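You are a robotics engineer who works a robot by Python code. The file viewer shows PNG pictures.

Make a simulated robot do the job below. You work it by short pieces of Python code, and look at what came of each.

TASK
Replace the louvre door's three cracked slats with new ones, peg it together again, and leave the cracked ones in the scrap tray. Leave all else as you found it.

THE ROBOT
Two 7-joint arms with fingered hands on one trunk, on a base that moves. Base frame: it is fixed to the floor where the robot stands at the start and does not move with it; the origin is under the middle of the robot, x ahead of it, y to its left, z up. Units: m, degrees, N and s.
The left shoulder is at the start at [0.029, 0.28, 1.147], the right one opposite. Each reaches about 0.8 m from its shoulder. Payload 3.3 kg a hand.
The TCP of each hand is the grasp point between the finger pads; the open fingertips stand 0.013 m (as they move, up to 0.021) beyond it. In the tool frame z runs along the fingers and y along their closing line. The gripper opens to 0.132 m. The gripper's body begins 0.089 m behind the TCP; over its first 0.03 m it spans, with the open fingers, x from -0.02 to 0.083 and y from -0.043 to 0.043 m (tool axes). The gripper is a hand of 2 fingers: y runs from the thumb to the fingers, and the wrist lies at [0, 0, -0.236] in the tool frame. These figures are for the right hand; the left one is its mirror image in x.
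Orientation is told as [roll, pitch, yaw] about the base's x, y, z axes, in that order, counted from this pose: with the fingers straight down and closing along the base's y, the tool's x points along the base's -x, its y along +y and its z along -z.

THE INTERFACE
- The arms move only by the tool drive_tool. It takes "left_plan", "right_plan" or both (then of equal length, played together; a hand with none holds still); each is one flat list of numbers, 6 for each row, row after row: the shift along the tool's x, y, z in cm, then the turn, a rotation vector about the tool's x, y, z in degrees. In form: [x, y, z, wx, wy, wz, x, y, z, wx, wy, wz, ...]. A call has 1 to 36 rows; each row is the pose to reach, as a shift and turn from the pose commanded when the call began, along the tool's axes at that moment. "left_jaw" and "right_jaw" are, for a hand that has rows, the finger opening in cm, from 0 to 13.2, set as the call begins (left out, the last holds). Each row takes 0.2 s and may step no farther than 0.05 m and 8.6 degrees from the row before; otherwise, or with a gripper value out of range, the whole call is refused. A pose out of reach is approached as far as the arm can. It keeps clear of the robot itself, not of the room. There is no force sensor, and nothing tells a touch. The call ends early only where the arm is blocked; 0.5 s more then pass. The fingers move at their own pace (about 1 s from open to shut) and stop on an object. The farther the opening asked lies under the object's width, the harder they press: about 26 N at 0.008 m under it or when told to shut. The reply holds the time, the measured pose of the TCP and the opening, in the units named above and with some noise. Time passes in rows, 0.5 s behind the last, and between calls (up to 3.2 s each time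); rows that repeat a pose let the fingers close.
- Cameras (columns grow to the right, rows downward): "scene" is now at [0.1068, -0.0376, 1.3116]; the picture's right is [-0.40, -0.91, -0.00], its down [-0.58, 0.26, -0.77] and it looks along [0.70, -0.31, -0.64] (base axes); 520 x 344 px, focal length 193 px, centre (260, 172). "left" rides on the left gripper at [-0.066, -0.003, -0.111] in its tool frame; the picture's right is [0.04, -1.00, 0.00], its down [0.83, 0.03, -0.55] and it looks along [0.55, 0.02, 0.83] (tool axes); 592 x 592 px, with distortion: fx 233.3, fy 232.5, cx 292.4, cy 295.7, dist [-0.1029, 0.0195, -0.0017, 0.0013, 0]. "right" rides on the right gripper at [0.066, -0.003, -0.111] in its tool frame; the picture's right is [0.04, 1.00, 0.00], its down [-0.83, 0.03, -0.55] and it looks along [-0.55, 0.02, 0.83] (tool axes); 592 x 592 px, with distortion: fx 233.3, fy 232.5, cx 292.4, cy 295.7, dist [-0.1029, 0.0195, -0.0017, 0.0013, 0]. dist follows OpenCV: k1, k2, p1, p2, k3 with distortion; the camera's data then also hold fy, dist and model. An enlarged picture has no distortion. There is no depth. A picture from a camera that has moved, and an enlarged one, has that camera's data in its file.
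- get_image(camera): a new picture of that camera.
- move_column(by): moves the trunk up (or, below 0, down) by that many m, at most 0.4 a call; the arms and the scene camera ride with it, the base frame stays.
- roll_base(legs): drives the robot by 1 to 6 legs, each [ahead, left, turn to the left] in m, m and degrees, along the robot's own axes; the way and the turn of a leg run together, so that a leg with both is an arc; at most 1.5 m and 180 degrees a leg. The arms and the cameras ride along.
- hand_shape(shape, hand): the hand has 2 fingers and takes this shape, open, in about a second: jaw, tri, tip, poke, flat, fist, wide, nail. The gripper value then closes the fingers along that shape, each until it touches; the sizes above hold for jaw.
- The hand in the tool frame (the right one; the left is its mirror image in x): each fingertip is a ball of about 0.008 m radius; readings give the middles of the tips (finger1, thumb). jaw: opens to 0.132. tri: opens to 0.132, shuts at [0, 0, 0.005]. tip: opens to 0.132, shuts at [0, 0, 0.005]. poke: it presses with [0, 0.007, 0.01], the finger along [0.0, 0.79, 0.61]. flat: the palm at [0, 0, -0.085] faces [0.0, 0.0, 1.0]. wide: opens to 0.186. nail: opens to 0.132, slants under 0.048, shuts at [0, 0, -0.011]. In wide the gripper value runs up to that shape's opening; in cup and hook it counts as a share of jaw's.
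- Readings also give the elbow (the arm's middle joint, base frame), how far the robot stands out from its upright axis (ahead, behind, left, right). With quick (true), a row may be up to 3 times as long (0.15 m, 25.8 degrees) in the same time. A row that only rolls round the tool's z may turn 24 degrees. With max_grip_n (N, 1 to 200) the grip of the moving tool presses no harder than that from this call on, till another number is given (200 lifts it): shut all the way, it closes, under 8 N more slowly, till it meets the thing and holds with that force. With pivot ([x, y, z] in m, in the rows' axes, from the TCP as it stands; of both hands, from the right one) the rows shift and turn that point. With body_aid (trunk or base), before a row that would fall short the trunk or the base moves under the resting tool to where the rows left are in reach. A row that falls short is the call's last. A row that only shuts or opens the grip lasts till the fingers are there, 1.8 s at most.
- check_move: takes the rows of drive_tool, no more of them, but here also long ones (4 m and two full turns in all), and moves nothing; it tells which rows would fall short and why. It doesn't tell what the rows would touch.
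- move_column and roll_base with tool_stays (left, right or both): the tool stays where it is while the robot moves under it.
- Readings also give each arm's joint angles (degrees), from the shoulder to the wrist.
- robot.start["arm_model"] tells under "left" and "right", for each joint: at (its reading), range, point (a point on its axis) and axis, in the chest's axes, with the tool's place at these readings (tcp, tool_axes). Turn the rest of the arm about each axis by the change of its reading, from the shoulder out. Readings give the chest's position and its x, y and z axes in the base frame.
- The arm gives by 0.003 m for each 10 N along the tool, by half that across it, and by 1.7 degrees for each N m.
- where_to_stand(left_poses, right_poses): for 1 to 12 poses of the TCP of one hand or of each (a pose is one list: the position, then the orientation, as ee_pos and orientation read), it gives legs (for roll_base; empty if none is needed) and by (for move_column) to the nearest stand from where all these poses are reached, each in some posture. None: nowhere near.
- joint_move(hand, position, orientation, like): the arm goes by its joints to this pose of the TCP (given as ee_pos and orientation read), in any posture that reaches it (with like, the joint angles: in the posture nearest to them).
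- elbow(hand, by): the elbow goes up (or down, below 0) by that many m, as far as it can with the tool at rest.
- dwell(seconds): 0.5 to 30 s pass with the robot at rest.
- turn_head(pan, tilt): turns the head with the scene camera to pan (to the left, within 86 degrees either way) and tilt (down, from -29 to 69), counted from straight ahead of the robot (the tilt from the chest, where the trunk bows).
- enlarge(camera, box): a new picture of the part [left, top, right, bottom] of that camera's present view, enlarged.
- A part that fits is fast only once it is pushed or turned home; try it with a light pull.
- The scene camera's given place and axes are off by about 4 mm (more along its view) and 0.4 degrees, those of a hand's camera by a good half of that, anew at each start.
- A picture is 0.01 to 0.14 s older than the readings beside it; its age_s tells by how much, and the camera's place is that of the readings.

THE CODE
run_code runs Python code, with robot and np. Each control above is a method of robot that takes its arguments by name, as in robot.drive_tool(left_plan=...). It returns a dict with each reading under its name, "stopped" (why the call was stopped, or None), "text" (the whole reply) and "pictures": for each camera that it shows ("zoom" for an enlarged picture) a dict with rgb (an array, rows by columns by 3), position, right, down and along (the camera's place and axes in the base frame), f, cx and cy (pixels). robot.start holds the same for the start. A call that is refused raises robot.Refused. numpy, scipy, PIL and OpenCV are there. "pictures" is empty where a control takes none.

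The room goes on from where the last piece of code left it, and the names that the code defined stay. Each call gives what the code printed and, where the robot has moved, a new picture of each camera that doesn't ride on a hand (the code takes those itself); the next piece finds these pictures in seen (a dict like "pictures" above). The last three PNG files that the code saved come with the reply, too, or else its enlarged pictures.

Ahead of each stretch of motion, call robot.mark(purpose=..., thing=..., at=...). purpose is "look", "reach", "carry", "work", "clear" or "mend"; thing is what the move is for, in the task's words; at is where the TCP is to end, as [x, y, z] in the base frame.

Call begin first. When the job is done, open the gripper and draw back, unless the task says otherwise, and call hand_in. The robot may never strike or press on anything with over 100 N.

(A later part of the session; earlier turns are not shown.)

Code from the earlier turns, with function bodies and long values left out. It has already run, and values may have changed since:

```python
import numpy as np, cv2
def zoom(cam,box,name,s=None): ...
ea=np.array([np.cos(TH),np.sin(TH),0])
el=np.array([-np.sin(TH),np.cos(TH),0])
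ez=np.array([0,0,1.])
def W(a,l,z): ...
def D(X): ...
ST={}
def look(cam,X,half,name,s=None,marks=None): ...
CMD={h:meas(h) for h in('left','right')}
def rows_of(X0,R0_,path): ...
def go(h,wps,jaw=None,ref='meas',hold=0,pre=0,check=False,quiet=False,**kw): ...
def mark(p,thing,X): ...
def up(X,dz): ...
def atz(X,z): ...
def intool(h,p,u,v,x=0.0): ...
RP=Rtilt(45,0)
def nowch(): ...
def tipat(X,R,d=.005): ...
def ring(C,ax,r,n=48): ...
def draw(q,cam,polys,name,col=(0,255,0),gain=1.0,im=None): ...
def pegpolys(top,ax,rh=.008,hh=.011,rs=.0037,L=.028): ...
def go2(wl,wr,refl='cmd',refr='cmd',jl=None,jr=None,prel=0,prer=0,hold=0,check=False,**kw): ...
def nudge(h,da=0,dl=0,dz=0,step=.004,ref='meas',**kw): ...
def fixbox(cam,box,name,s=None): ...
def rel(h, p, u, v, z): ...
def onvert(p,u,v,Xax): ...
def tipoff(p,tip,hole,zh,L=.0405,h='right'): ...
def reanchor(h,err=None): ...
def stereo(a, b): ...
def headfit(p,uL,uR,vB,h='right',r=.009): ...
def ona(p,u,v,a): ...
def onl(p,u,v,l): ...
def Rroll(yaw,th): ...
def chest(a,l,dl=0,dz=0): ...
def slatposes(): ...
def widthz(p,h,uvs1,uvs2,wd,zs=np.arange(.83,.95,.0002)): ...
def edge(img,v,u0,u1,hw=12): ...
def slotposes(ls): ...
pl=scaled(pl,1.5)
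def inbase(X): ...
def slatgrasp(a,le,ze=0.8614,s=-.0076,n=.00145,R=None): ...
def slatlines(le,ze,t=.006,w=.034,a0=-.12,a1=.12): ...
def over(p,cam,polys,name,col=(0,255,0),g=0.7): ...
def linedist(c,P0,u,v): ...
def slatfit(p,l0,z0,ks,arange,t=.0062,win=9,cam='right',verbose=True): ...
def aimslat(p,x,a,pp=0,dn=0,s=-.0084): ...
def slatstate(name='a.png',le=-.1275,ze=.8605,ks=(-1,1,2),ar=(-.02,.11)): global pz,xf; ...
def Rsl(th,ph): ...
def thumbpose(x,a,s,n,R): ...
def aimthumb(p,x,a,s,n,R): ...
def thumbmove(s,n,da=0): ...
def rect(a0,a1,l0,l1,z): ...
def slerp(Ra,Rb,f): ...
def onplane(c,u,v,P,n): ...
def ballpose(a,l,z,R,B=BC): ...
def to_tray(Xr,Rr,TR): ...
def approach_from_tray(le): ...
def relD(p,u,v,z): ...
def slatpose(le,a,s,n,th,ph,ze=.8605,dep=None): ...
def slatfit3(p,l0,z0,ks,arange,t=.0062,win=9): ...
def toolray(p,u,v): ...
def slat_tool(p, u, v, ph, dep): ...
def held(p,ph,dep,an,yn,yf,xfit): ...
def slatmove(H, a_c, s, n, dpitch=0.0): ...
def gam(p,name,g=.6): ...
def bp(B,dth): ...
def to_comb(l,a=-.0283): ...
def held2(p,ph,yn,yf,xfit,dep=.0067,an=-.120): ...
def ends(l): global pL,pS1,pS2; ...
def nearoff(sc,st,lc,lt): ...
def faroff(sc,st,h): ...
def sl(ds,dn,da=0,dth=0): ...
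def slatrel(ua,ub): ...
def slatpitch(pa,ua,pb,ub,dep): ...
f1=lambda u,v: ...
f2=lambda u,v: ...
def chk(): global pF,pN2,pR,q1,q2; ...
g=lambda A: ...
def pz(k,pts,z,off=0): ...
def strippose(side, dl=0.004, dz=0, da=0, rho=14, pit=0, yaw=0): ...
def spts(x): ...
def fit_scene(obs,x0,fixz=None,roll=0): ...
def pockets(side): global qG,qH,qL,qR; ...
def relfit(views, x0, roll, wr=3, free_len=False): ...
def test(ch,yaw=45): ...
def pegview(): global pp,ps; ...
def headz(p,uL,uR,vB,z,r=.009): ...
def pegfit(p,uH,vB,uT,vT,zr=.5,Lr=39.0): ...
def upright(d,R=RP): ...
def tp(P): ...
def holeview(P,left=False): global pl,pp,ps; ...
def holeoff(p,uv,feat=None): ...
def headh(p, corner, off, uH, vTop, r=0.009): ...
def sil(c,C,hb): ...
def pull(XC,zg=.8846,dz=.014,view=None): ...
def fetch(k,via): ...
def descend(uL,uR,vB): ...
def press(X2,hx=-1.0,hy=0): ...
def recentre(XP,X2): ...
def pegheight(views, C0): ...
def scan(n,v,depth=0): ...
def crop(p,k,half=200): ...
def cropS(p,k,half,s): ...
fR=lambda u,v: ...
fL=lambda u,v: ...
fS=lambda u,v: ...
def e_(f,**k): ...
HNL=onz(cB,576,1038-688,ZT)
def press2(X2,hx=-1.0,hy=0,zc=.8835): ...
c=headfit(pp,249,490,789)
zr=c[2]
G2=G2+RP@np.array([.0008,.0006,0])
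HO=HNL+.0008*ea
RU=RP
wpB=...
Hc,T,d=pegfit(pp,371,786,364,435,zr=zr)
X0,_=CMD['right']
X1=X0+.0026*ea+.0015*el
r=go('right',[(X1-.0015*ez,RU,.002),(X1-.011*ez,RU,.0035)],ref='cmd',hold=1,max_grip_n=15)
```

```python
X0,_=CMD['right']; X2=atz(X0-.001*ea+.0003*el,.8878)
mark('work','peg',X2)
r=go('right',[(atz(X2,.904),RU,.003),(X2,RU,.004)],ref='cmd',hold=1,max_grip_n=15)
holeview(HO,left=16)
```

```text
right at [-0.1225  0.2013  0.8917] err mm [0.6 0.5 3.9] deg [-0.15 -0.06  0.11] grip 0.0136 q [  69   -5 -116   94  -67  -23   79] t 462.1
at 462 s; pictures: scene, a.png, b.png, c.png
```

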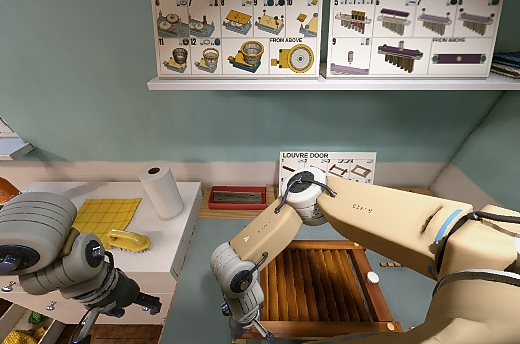

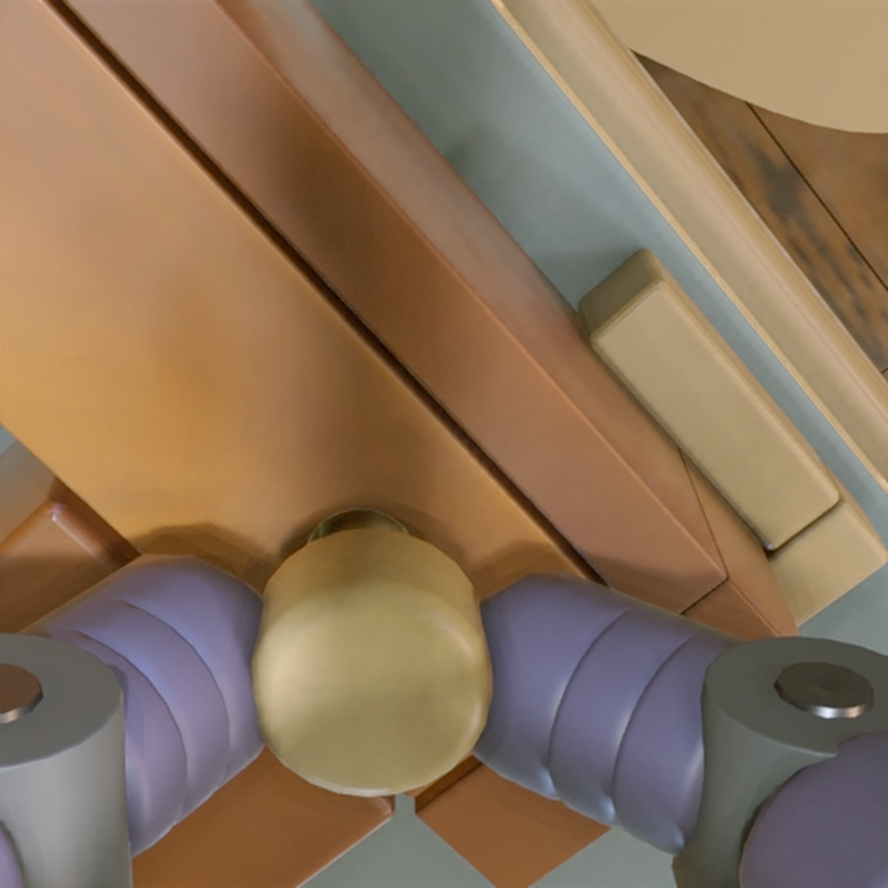

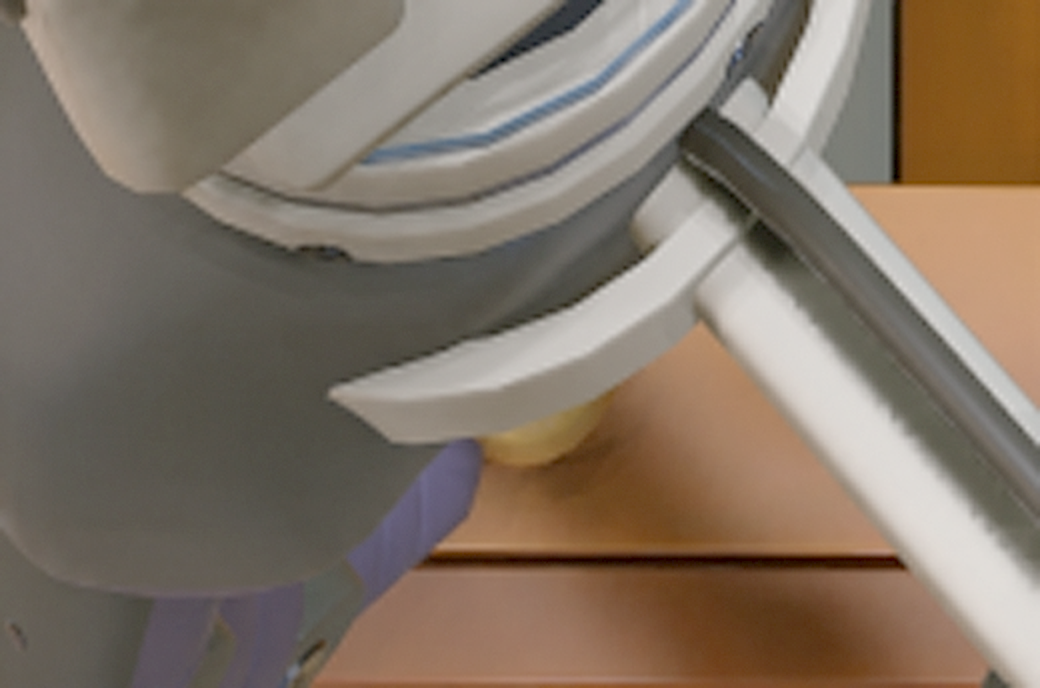

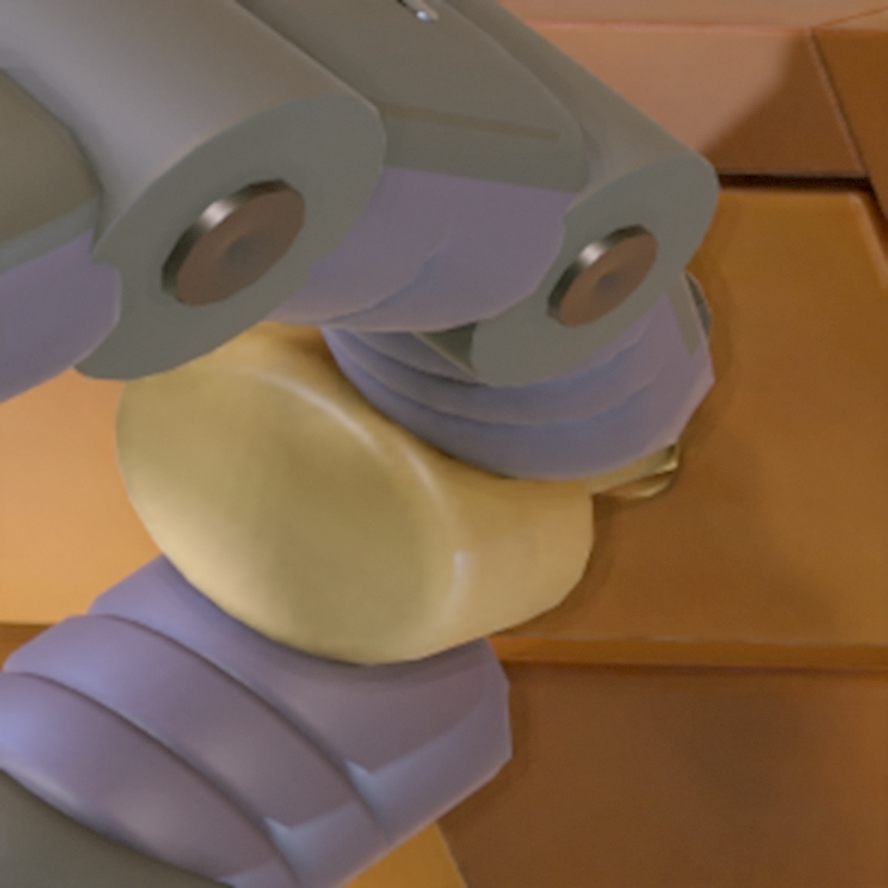

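```python
XP=press2(X2,.6,.6)
holeview(HO,left=16)
```

```text
right at [-0.1245  0.2016  0.8956] err mm [-0.5  0.8 12.1] deg [-0.21 -0.23  0.17] grip 0.0001 q [  69   -5 -116   94  -68  -23   79] t 467.6
None []
at 468 s; pictures: scene, a.png, b.png, c.png
```

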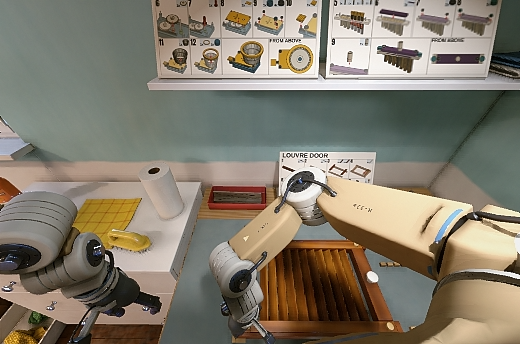

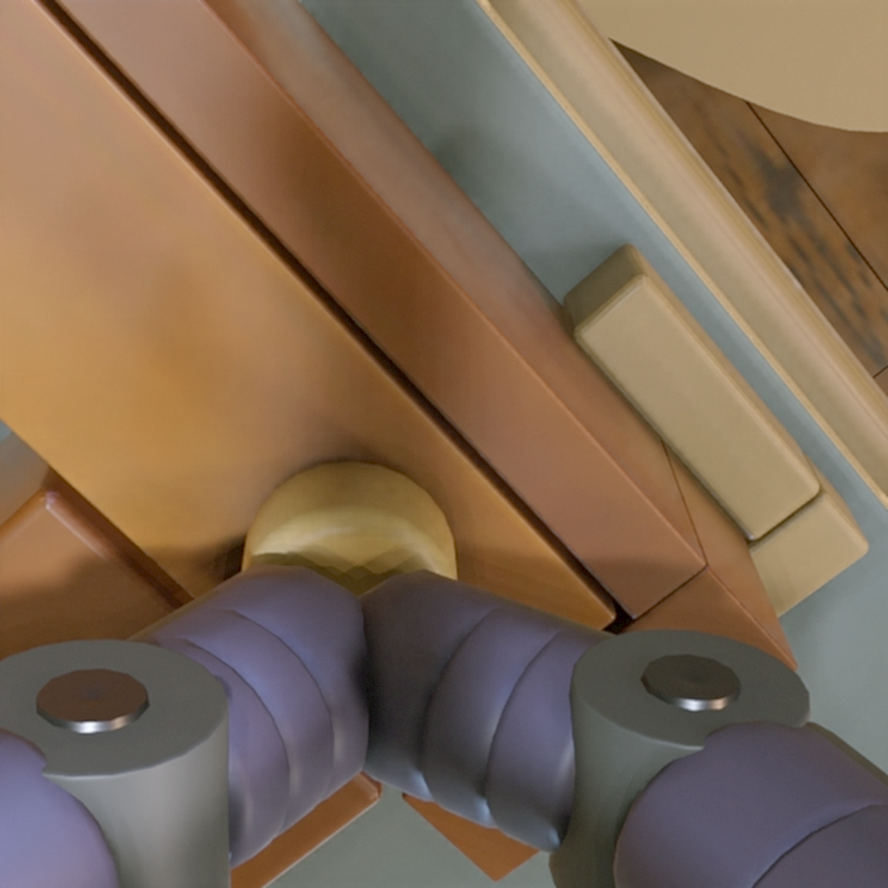

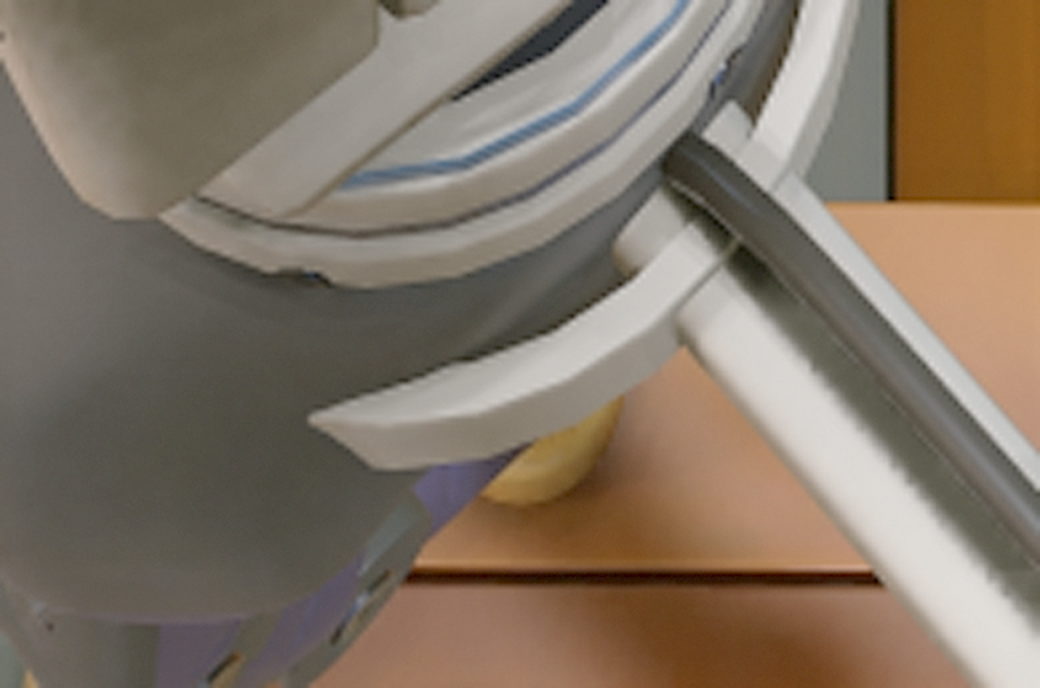

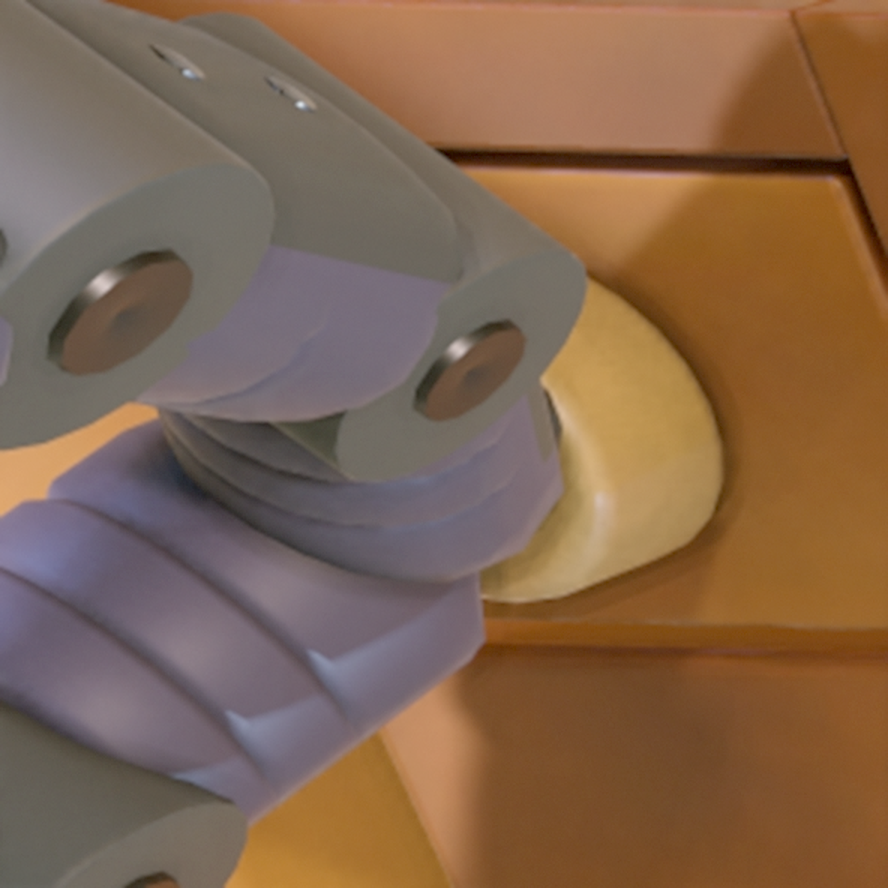

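```python
XC=XP+RP@np.array([.0008,-.0003,0]); mark('reach','peg',atz(XC,.8855))
r=go('right',[(atz(XP,.899),RP,.008)],ref='cmd',quiet=True)
r=go('right',[(atz(XC,.901),RP,.006)],ref='cmd',jaw=2.8,hold=1,max_grip_n=200)
holeview(HO,left=16)
```

```text
right at [-0.124   0.2018  0.9021] err mm [0.3 1.8 1.1] deg [-0.23 -0.1   0.06] grip 0.0276 q [  70   -5 -115   97  -70  -23   81] t 469.5
at 469 s; pictures: scene, a.png, b.png, c.png
```

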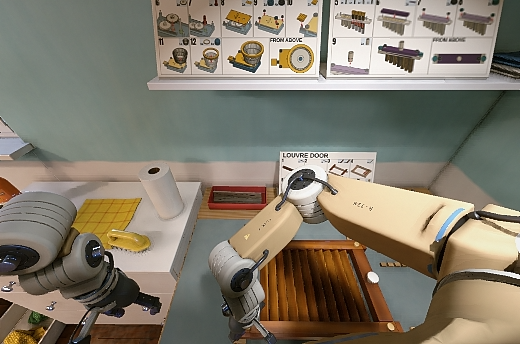

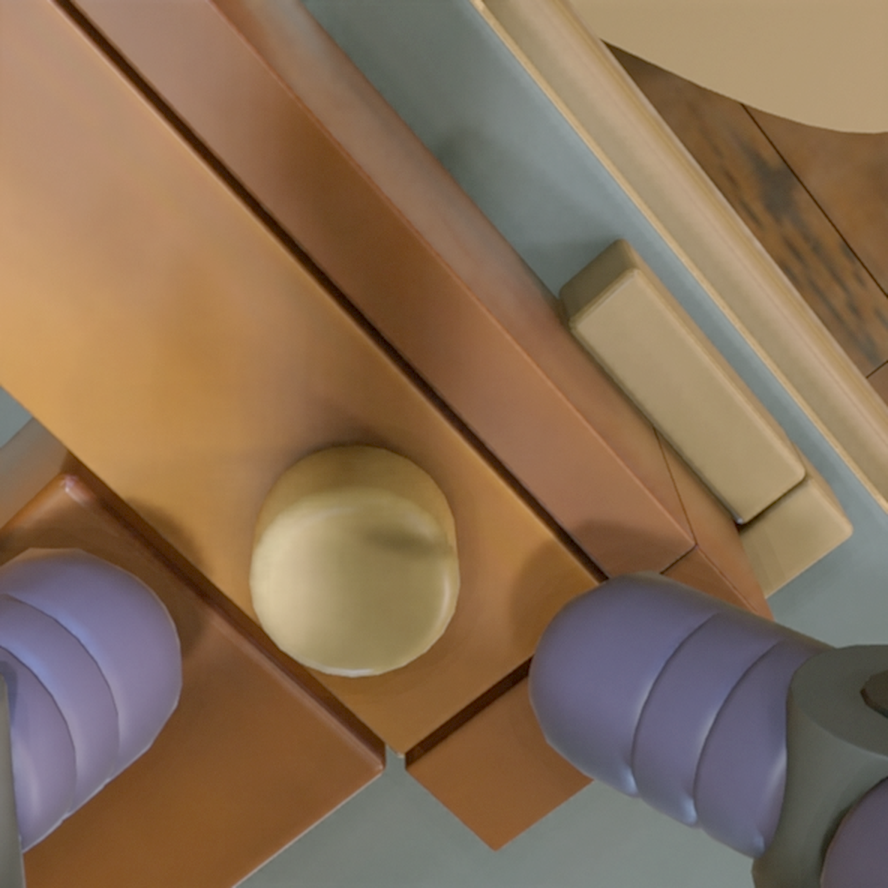

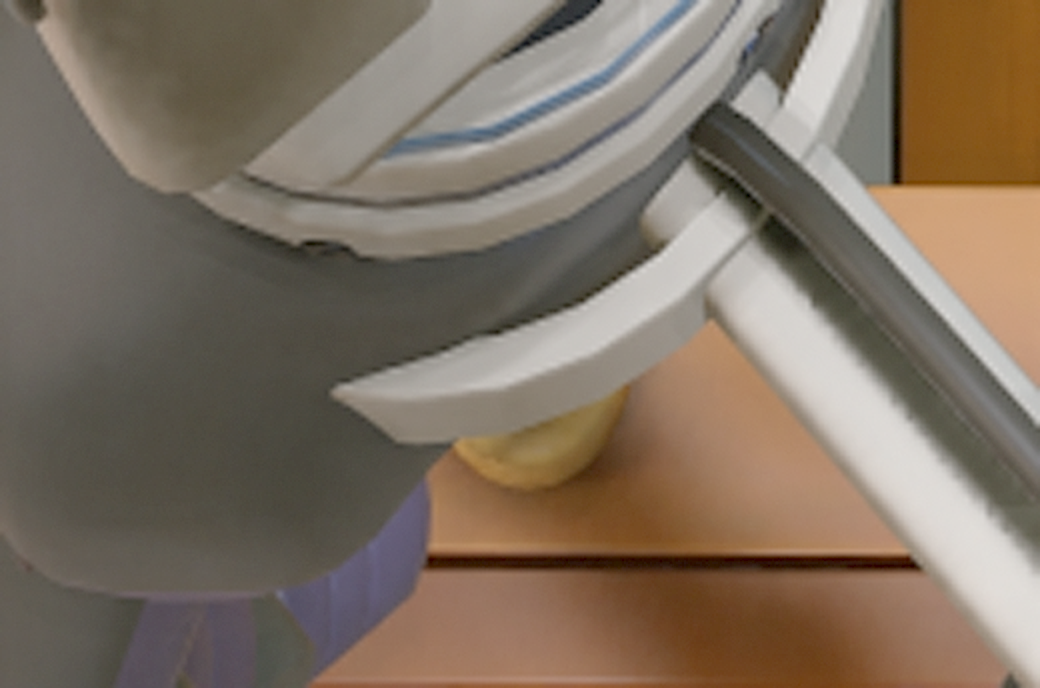

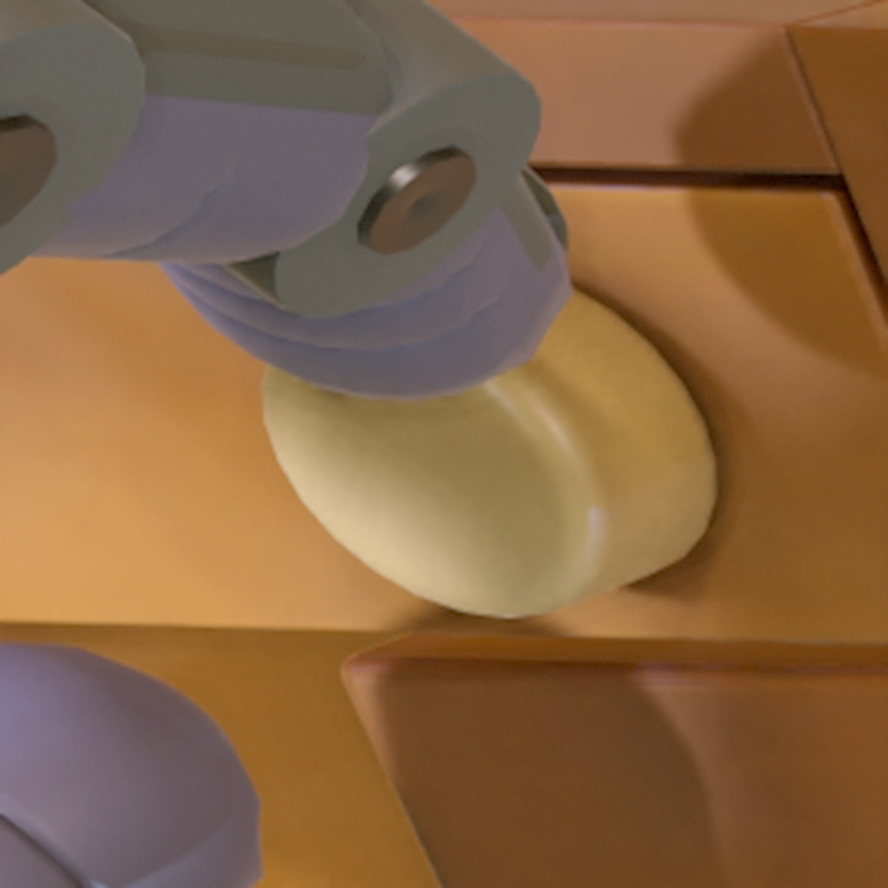

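```python
print(XC, D(XC), HO)
print(CMD)
```

```text
[ 0.5606 -0.0555  0.8878] [-0.1244  0.2     0.8878] [ 0.5609 -0.0557  0.8708]
{'left': (array([0.5204, 0.1811, 1.0486]), array([[ 0.9793,  0.2023,  0.0006],
       [ 0.2023, -0.9793, -0.0038],
       [-0.0002,  0.0038, -1.    ]])), 'right': (array([ 0.5606, -0.0555,  0.901 ]), array([[-0.6036, -0.7973,  0.    ],
       [-0.7973,  0.6036,  0.    ],
       [ 0.    ,  0.    , -1.    ]]))}
at 469 s; pictures: none, as the robot has not moved
```

```python
q0=pull(XC,zg=.8850)
holeview(HO,left=16)
```

```text
right at [-0.1228  0.2009  0.8854] err mm [1.5 0.9 0.4] deg [-0.09 -0.05  0.15] grip 0.015 q [  68   -5 -116   93  -67  -24   78] t 471.5
right at [-0.1254  0.2009  0.8899] err mm [-1.   0.9 -0.1] deg [-0.17 -0.03  0.13] grip 0.0115 q [  68   -5 -116   94  -68  -24   79] t 472.4
at 472 s; pictures: scene, a.png, b.png, c.png
```

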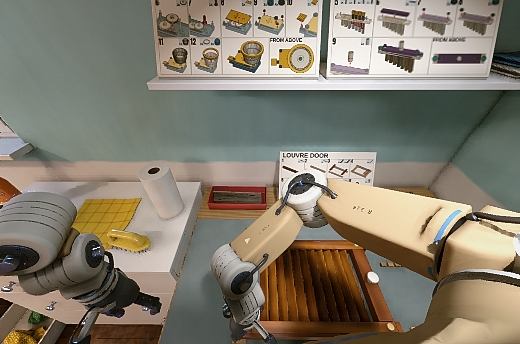

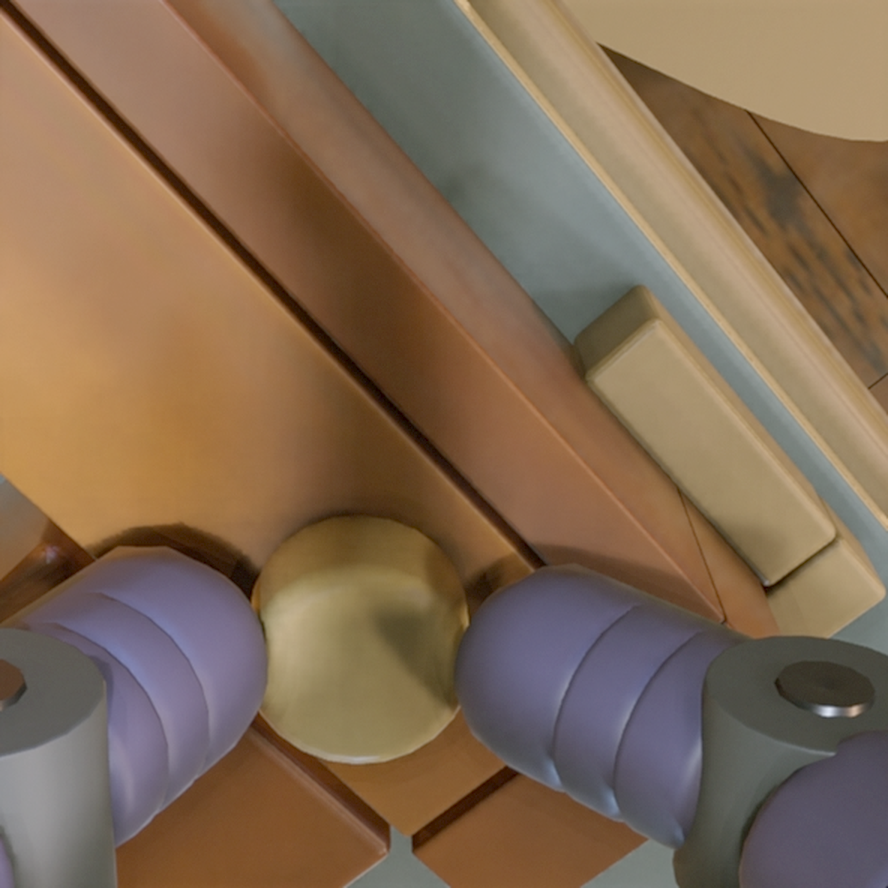

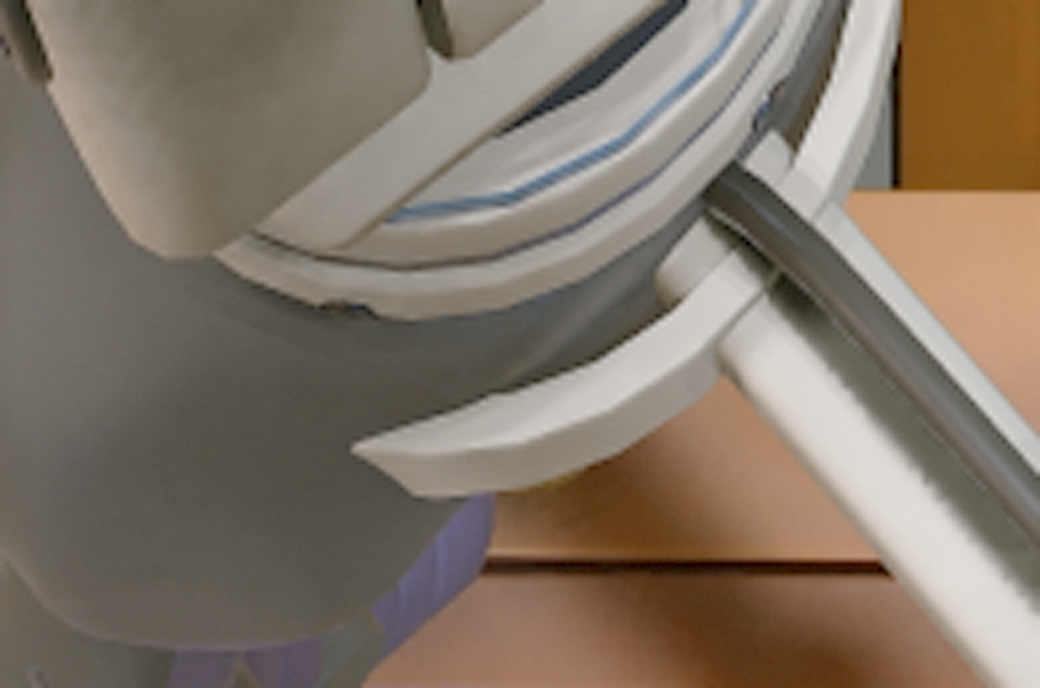

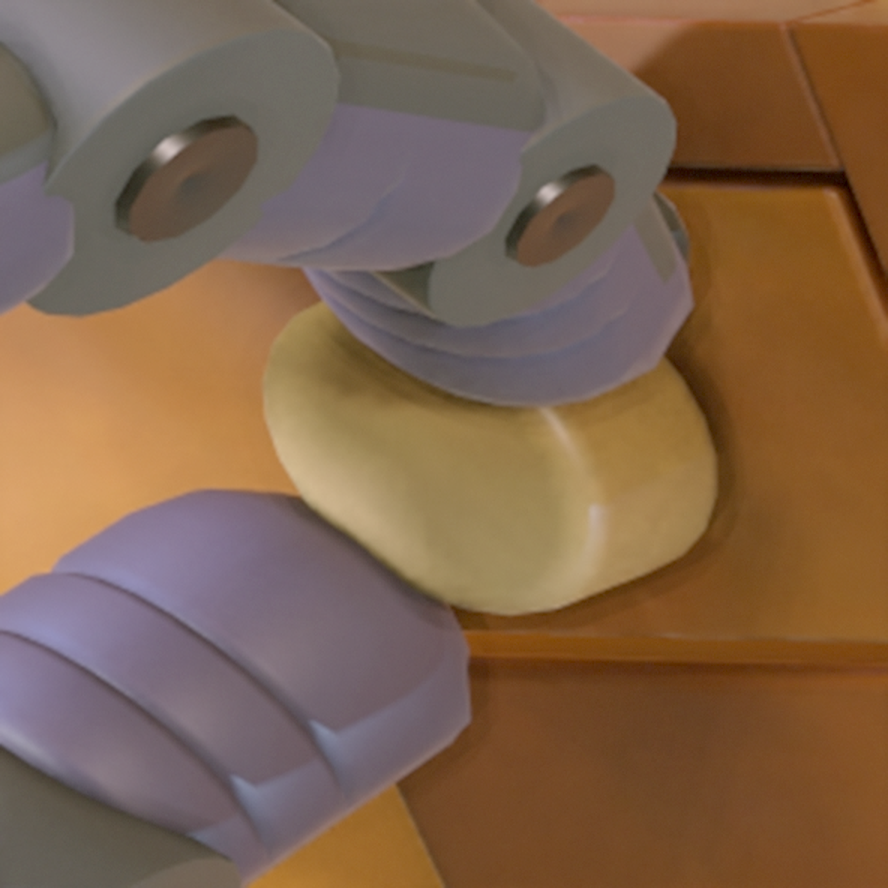

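```python
from scipy.spatial.transform import Rotation as Rot
X0,R0=CMD['right']
for yaw in (0,-25,-45):
    Rn=Rot.from_euler('z',yaw,degrees=True).as_matrix()@RP
    for tgt in [(-0.06,0.02,1.0),(-0.04,-0.10,1.02),(-0.02,-0.25,1.03)]:
        print(yaw,tgt)
        go('right',[(atz(XC,.92),RP,.012),(W(-0.11,0.17,.97),RP,.03),(W(*tgt),Rn,.04)],ref='cmd',check=True)
print(ST['right_joint angles'], {k:v for k,v in ST.items() if 'elbow' in k or 'chest' in k})
```

```text
0 (-0.06, 0.02, 1.0)
12 every row is in reach
right fingertips at the last pose, as now bent (base frame): [[0.637, -0.216, 0.993], [0.661, -0.235, 0.994]]
0 (-0.04, -0.1, 1.02)
15 right hand would fall short: row 12, 13, 14, 15 (row 12: joint 3, 4 at its end (1 is at the shoulder); short by 0.038 m and 0.0 degrees; the last pose is in reach with the trunk moved by 0.05 m; with body_aid the robot looks for a place from which the rows are in reach)
right fingertips at the last pose, as now bent (base frame): [[0.673, -0.332, 1.014], [0.698, -0.351, 1.015]]
0 (-0.02, -0.25, 1.03)
19 right hand would fall short: row 11, 12, 13, 14, 15, 16, 17 (row 11: joint 3, 4 at its end (1 is at the shoulder); short by 0.007 m and 0.0 degrees; another posture of the arm reaches the last pose; with body_aid the robot looks for a place from which the rows are in reach)
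right fingertips at the last pose, as now bent (base frame): [[0.714, -0.478, 1.024], [0.738, -0.496, 1.025]]
-25 (-0.06, 0.02, 1.0)
12 every row is in reach
right fingertips at the last pose, as now bent (base frame): [[0.642, -0.212, 0.993], [0.656, -0.239, 0.994]]
-25 (-0.04, -0.1, 1.02)
15 right hand would fall short: row 12, 13, 14, 15 (row 12: joint 3, 4 at its end (1 is at the shoulder); short by 0.038 m and 3.0 degrees; the last pose is in reach with the trunk moved by 0.05 m; with body_aid the robot looks for a place from which the rows are in reach)
right fingertips at the last pose, as now bent (base frame): [[0.678, -0.328, 1.014], [0.692, -0.355, 1.015]]
-25 (-0.02, -0.25, 1.03)
19 right hand would fall short: row 11, 12, 13, 14, 15, 16, 17 (row 11: joint 3, 4 at its end (1 is at the shoulder); short by 0.007 m and 0.0 degrees; another posture of the arm reaches the last pose; with body_aid the robot looks for a place from which the rows are in reach)
right fingertips at the last pose, as now bent (base frame): [[0.718, -0.473, 1.024], [0.733, -0.501, 1.025]]
-45 (-0.06, 0.02, 1.0)
14 every row is in reach
right fingertips at the last pose, as now bent (base frame): [[0.646, -0.21, 0.993], [0.651, -0.241, 0.994]]
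-45 (-0.04, -0.1, 1.02)
15 right hand would fall short: row 12, 13, 14, 15 (row 12: joint 3, 4 at its end (1 is at the shoulder); short by 0.038 m and 6.0 degrees; the last pose is in reach with the trunk moved by 0.05 m; with body_aid the robot looks for a place from which the rows are in reach)
right fingertips at the last pose, as now bent (base frame): [[0.683, -0.326, 1.014], [0.687, -0.357, 1.015]]
-45 (-0.02, -0.25, 1.03)
19 right hand would fall short: row 11, 12, 13, 14, 15, 16, 17 (row 11: joint 3, 4 at its end (1 is at the shoulder); short by 0.007 m and 1.0 degrees; another posture of the arm reaches the last pose; with body_aid the robot looks for a place from which the rows are in reach)
right fingertips at the last pose, as now bent (base frame): [[0.723, -0.472, 1.024], [0.728, -0.503, 1.025]]
[68.1, -4.8, -115.9, 94.3, -67.8, -23.8, 78.9] {'left_elbow': [0.4002, 0.3405, 1.3797], 'right_elbow': [0.7036, -0.1733, 1.2692], 'chest position': [0.3447, -0.1265, 1.3913], 'chest axes': [[0.8452, 0.5344, -0.0049], [-0.5344, 0.8452, -0.0005], [0.0039, 0.003, 1.0]]}
at 472 s; pictures: scene
```

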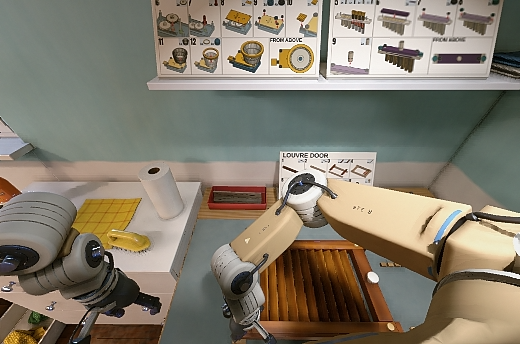

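```python
XE=W(-0.055,0.03,1.0)
go('right',[(atz(XC,.92),RP,.012),(W(-0.11,0.17,.97),RP,.03),(XE,RP,.04)],ref='cmd',check=True)
mark('clear','peg',XE)
r=go('right',[(atz(XC,.92),RP,.012),(W(-0.11,0.17,.97),RP,.03),(XE,RP,.04)],ref='cmd',jaw=4.0,pre=1,max_grip_n=200)
from PIL import Image
pr=robot.get_image(camera='right')['pictures']['right']; Image.fromarray(pr['rgb']).resize((1184,1184),Image.LANCZOS).save('a.png')
pl=robot.get_image(camera='left')['pictures']['left']; Image.fromarray(pl['rgb']).resize((1184,1184),Image.LANCZOS).save('b.png')
z=zoom('scene',[180,160,440,344],'c.png')
```

```text
12 every row is in reach
right fingertips at the last pose, as now bent (base frame): [[0.64, -0.205, 0.993], [0.665, -0.224, 0.994]]
right at [-0.0556  0.0303  1.0015] err mm [-0.6  0.3  1.5] deg [-0.14  0.05  0.04] grip 0.04 q [  92   31 -121  139  -68  -21   83] t 476.8
at 477 s; pictures: scene, a.png, b.png, c.png
```

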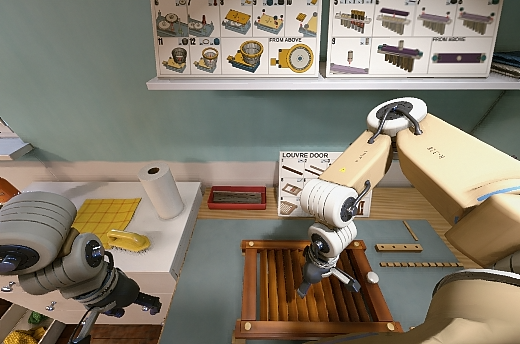

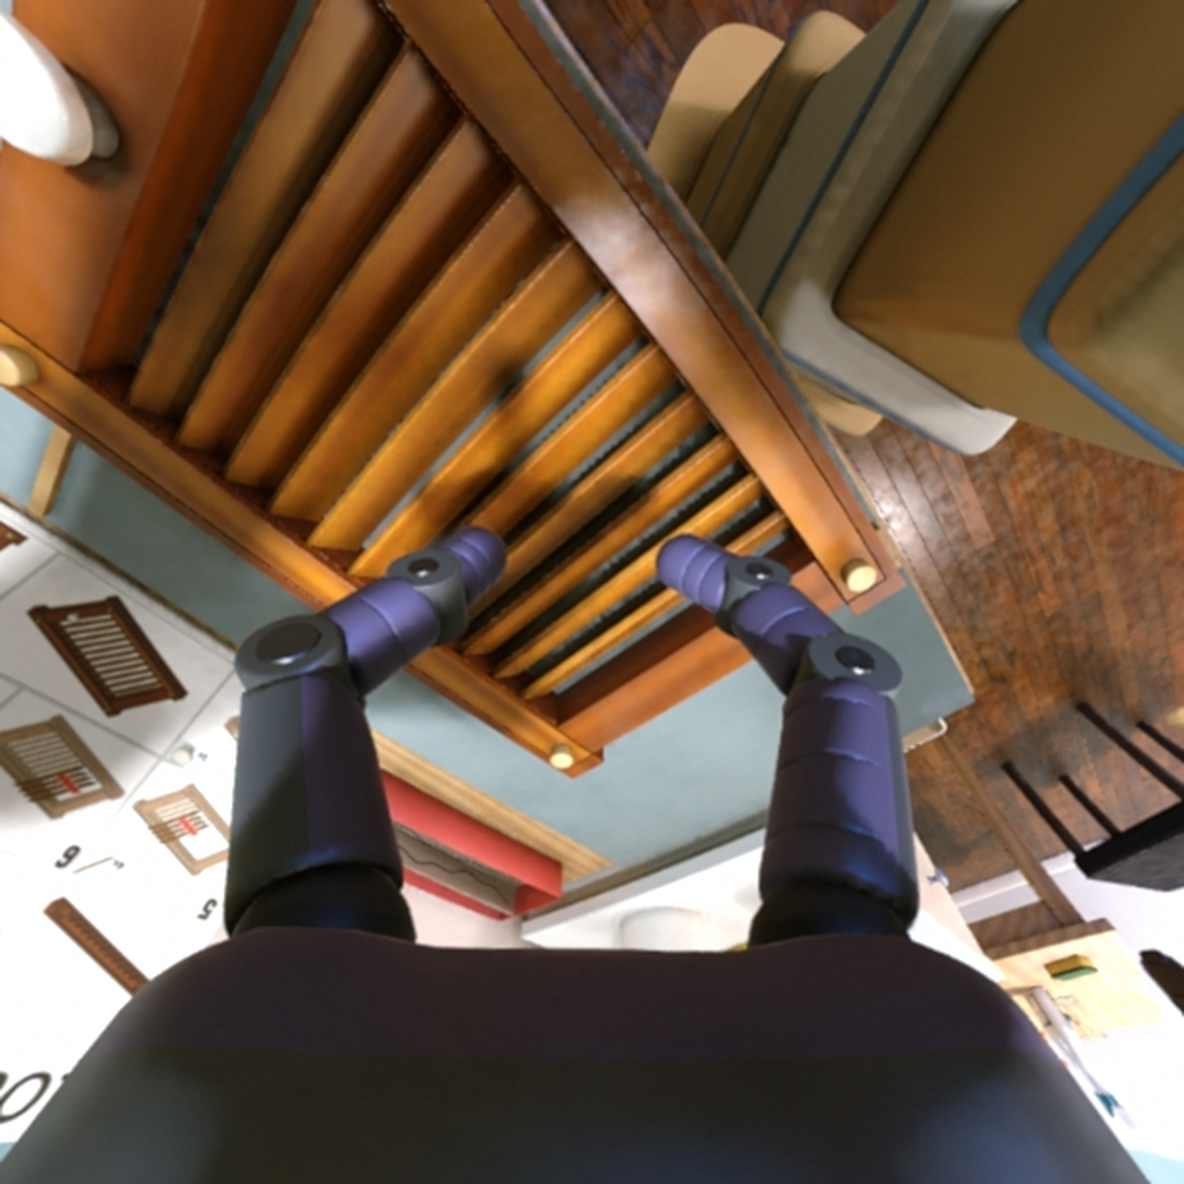

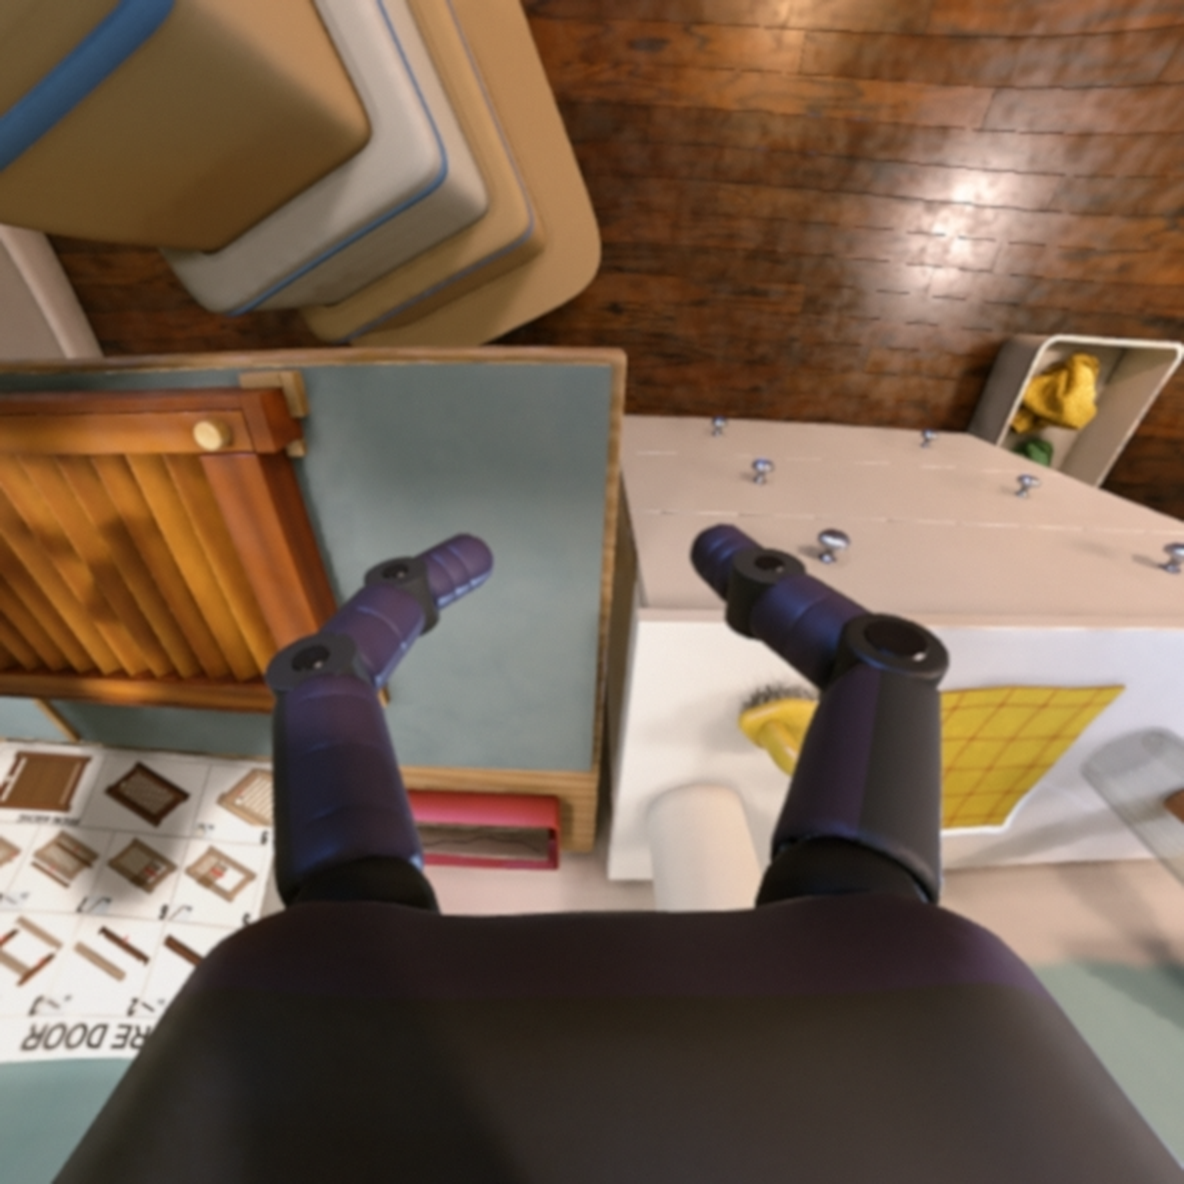

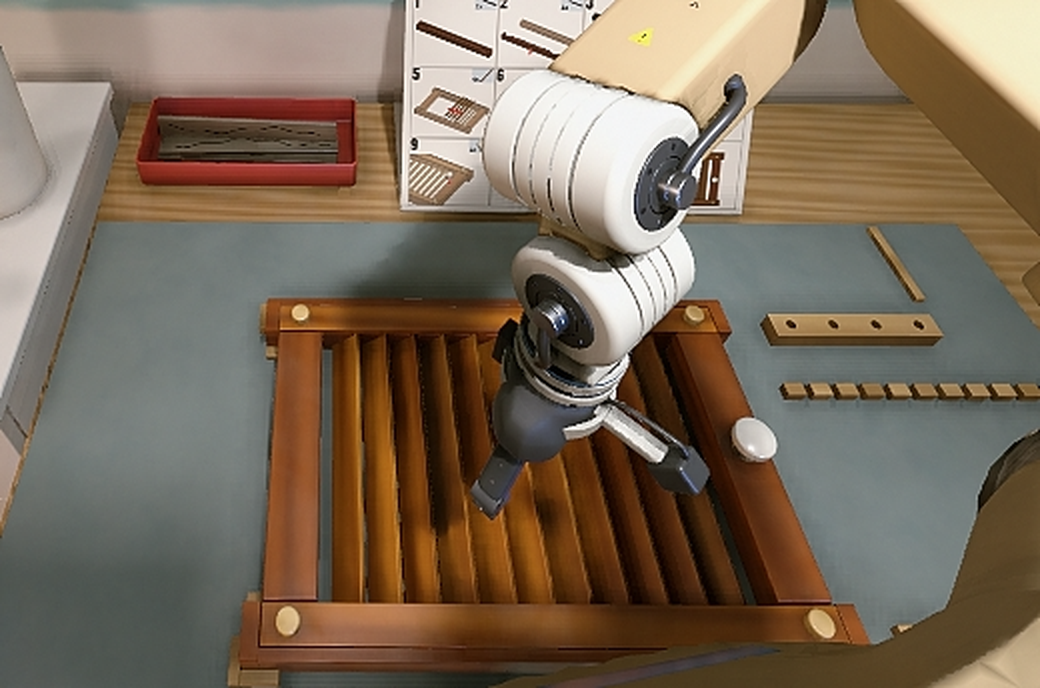

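```python
ims=[]
for (a,l) in [(0.125,0.2),(0.125,-0.2),(-0.125,0.2),(-0.125,-0.2)]:
    p=look('scene',W(a,l,.876),16,'t.png'); ims.append(Image.fromarray(p['rgb']).resize((520,344)))
for cam,(a,l) in [('right',(0.125,0.2)),('right',(-0.125,0.2))]:
    p=look(cam,W(a,l,.876),22,'t.png'); ims.append(Image.fromarray(p['rgb']).resize((520,520)).crop((0,88,520,432)))
S=Image.new('RGB',(1040,344*3))
for i,im in enumerate(ims): S.paste(im,((i%2)*520,(i//2)*344))
S.save('a.png')
p=look('scene',W(0.396,0.279,.85),36,'b.png'); gam(p,'b.png')
Image.fromarray(robot.start['pictures']['scene']['rgb']).resize((1040,688),Image.LANCZOS).save('c.png')
print({k:ST[k] for k in ST if 'grip_width' in k})
```

```text
{'left_grip_width': 0.0558, 'right_grip_width': 0.04}
at 477 s; pictures: a.png, b.png, c.png
```

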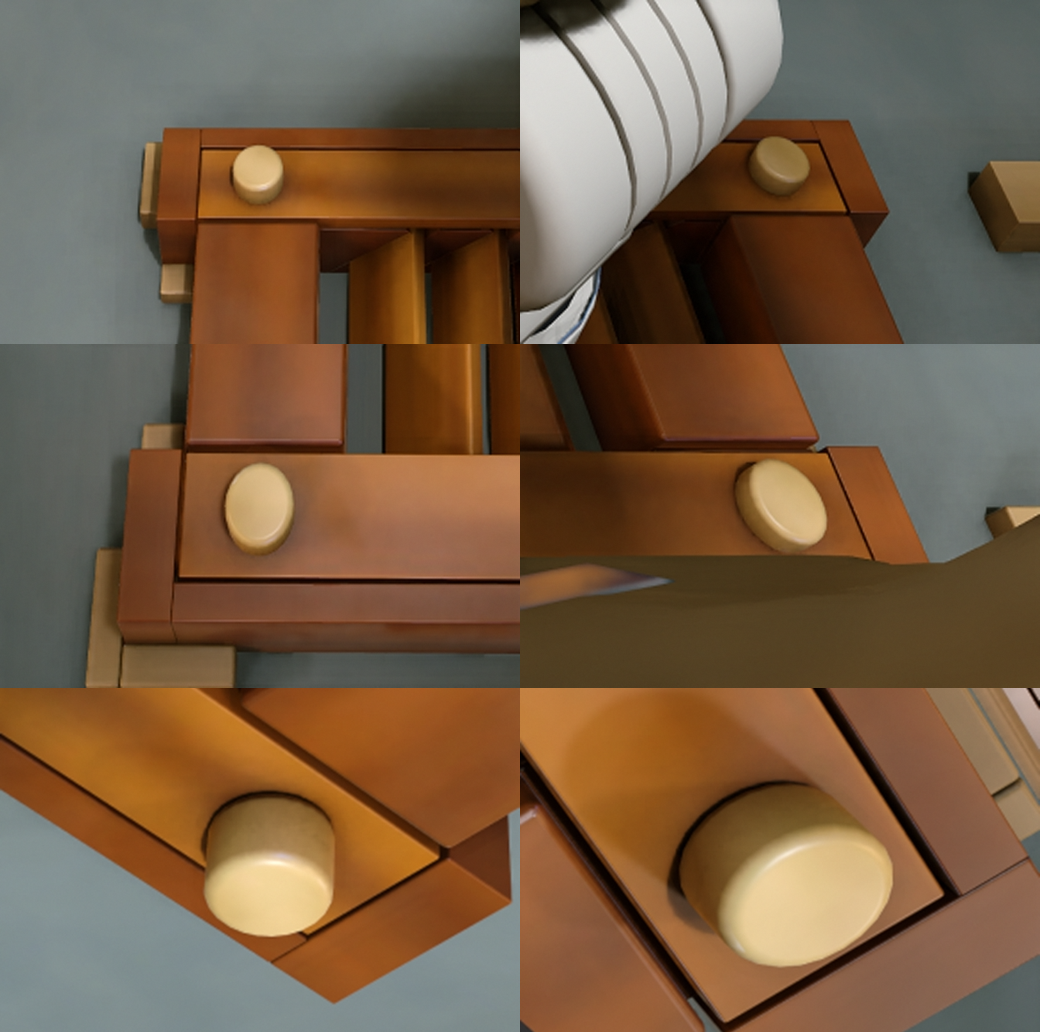

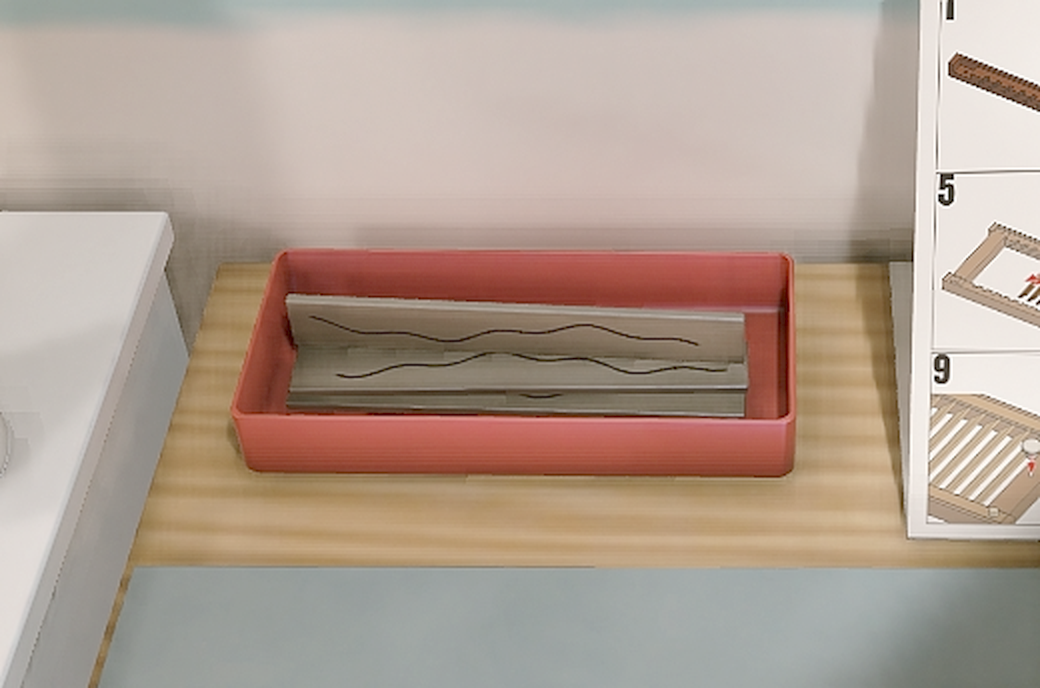

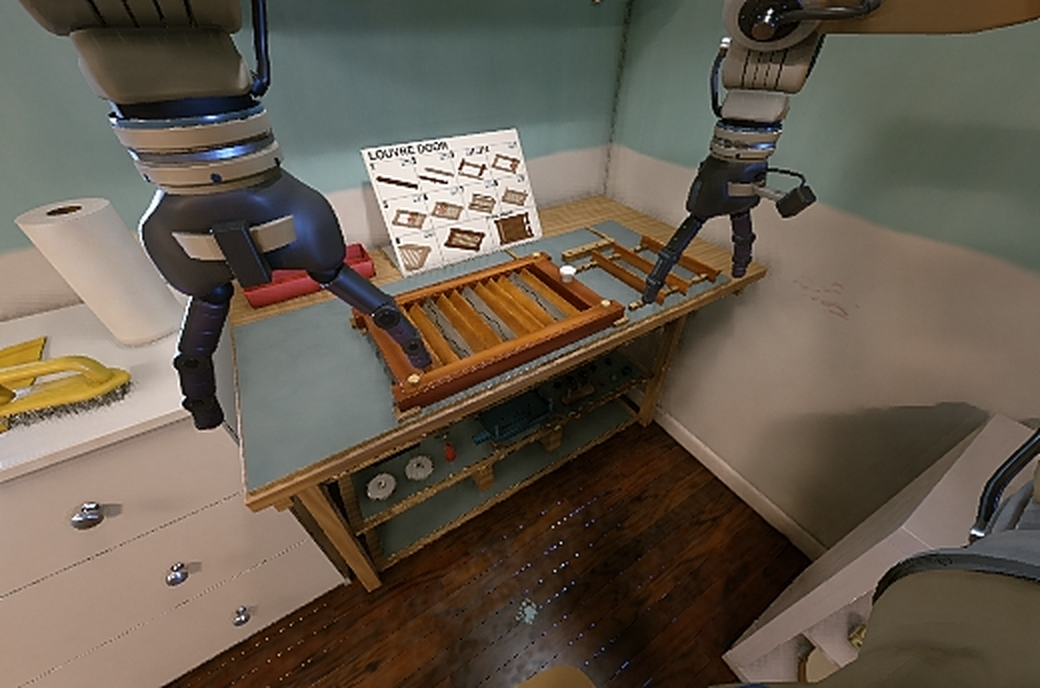

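Request:
hand_in()

```text
Handed in.
```

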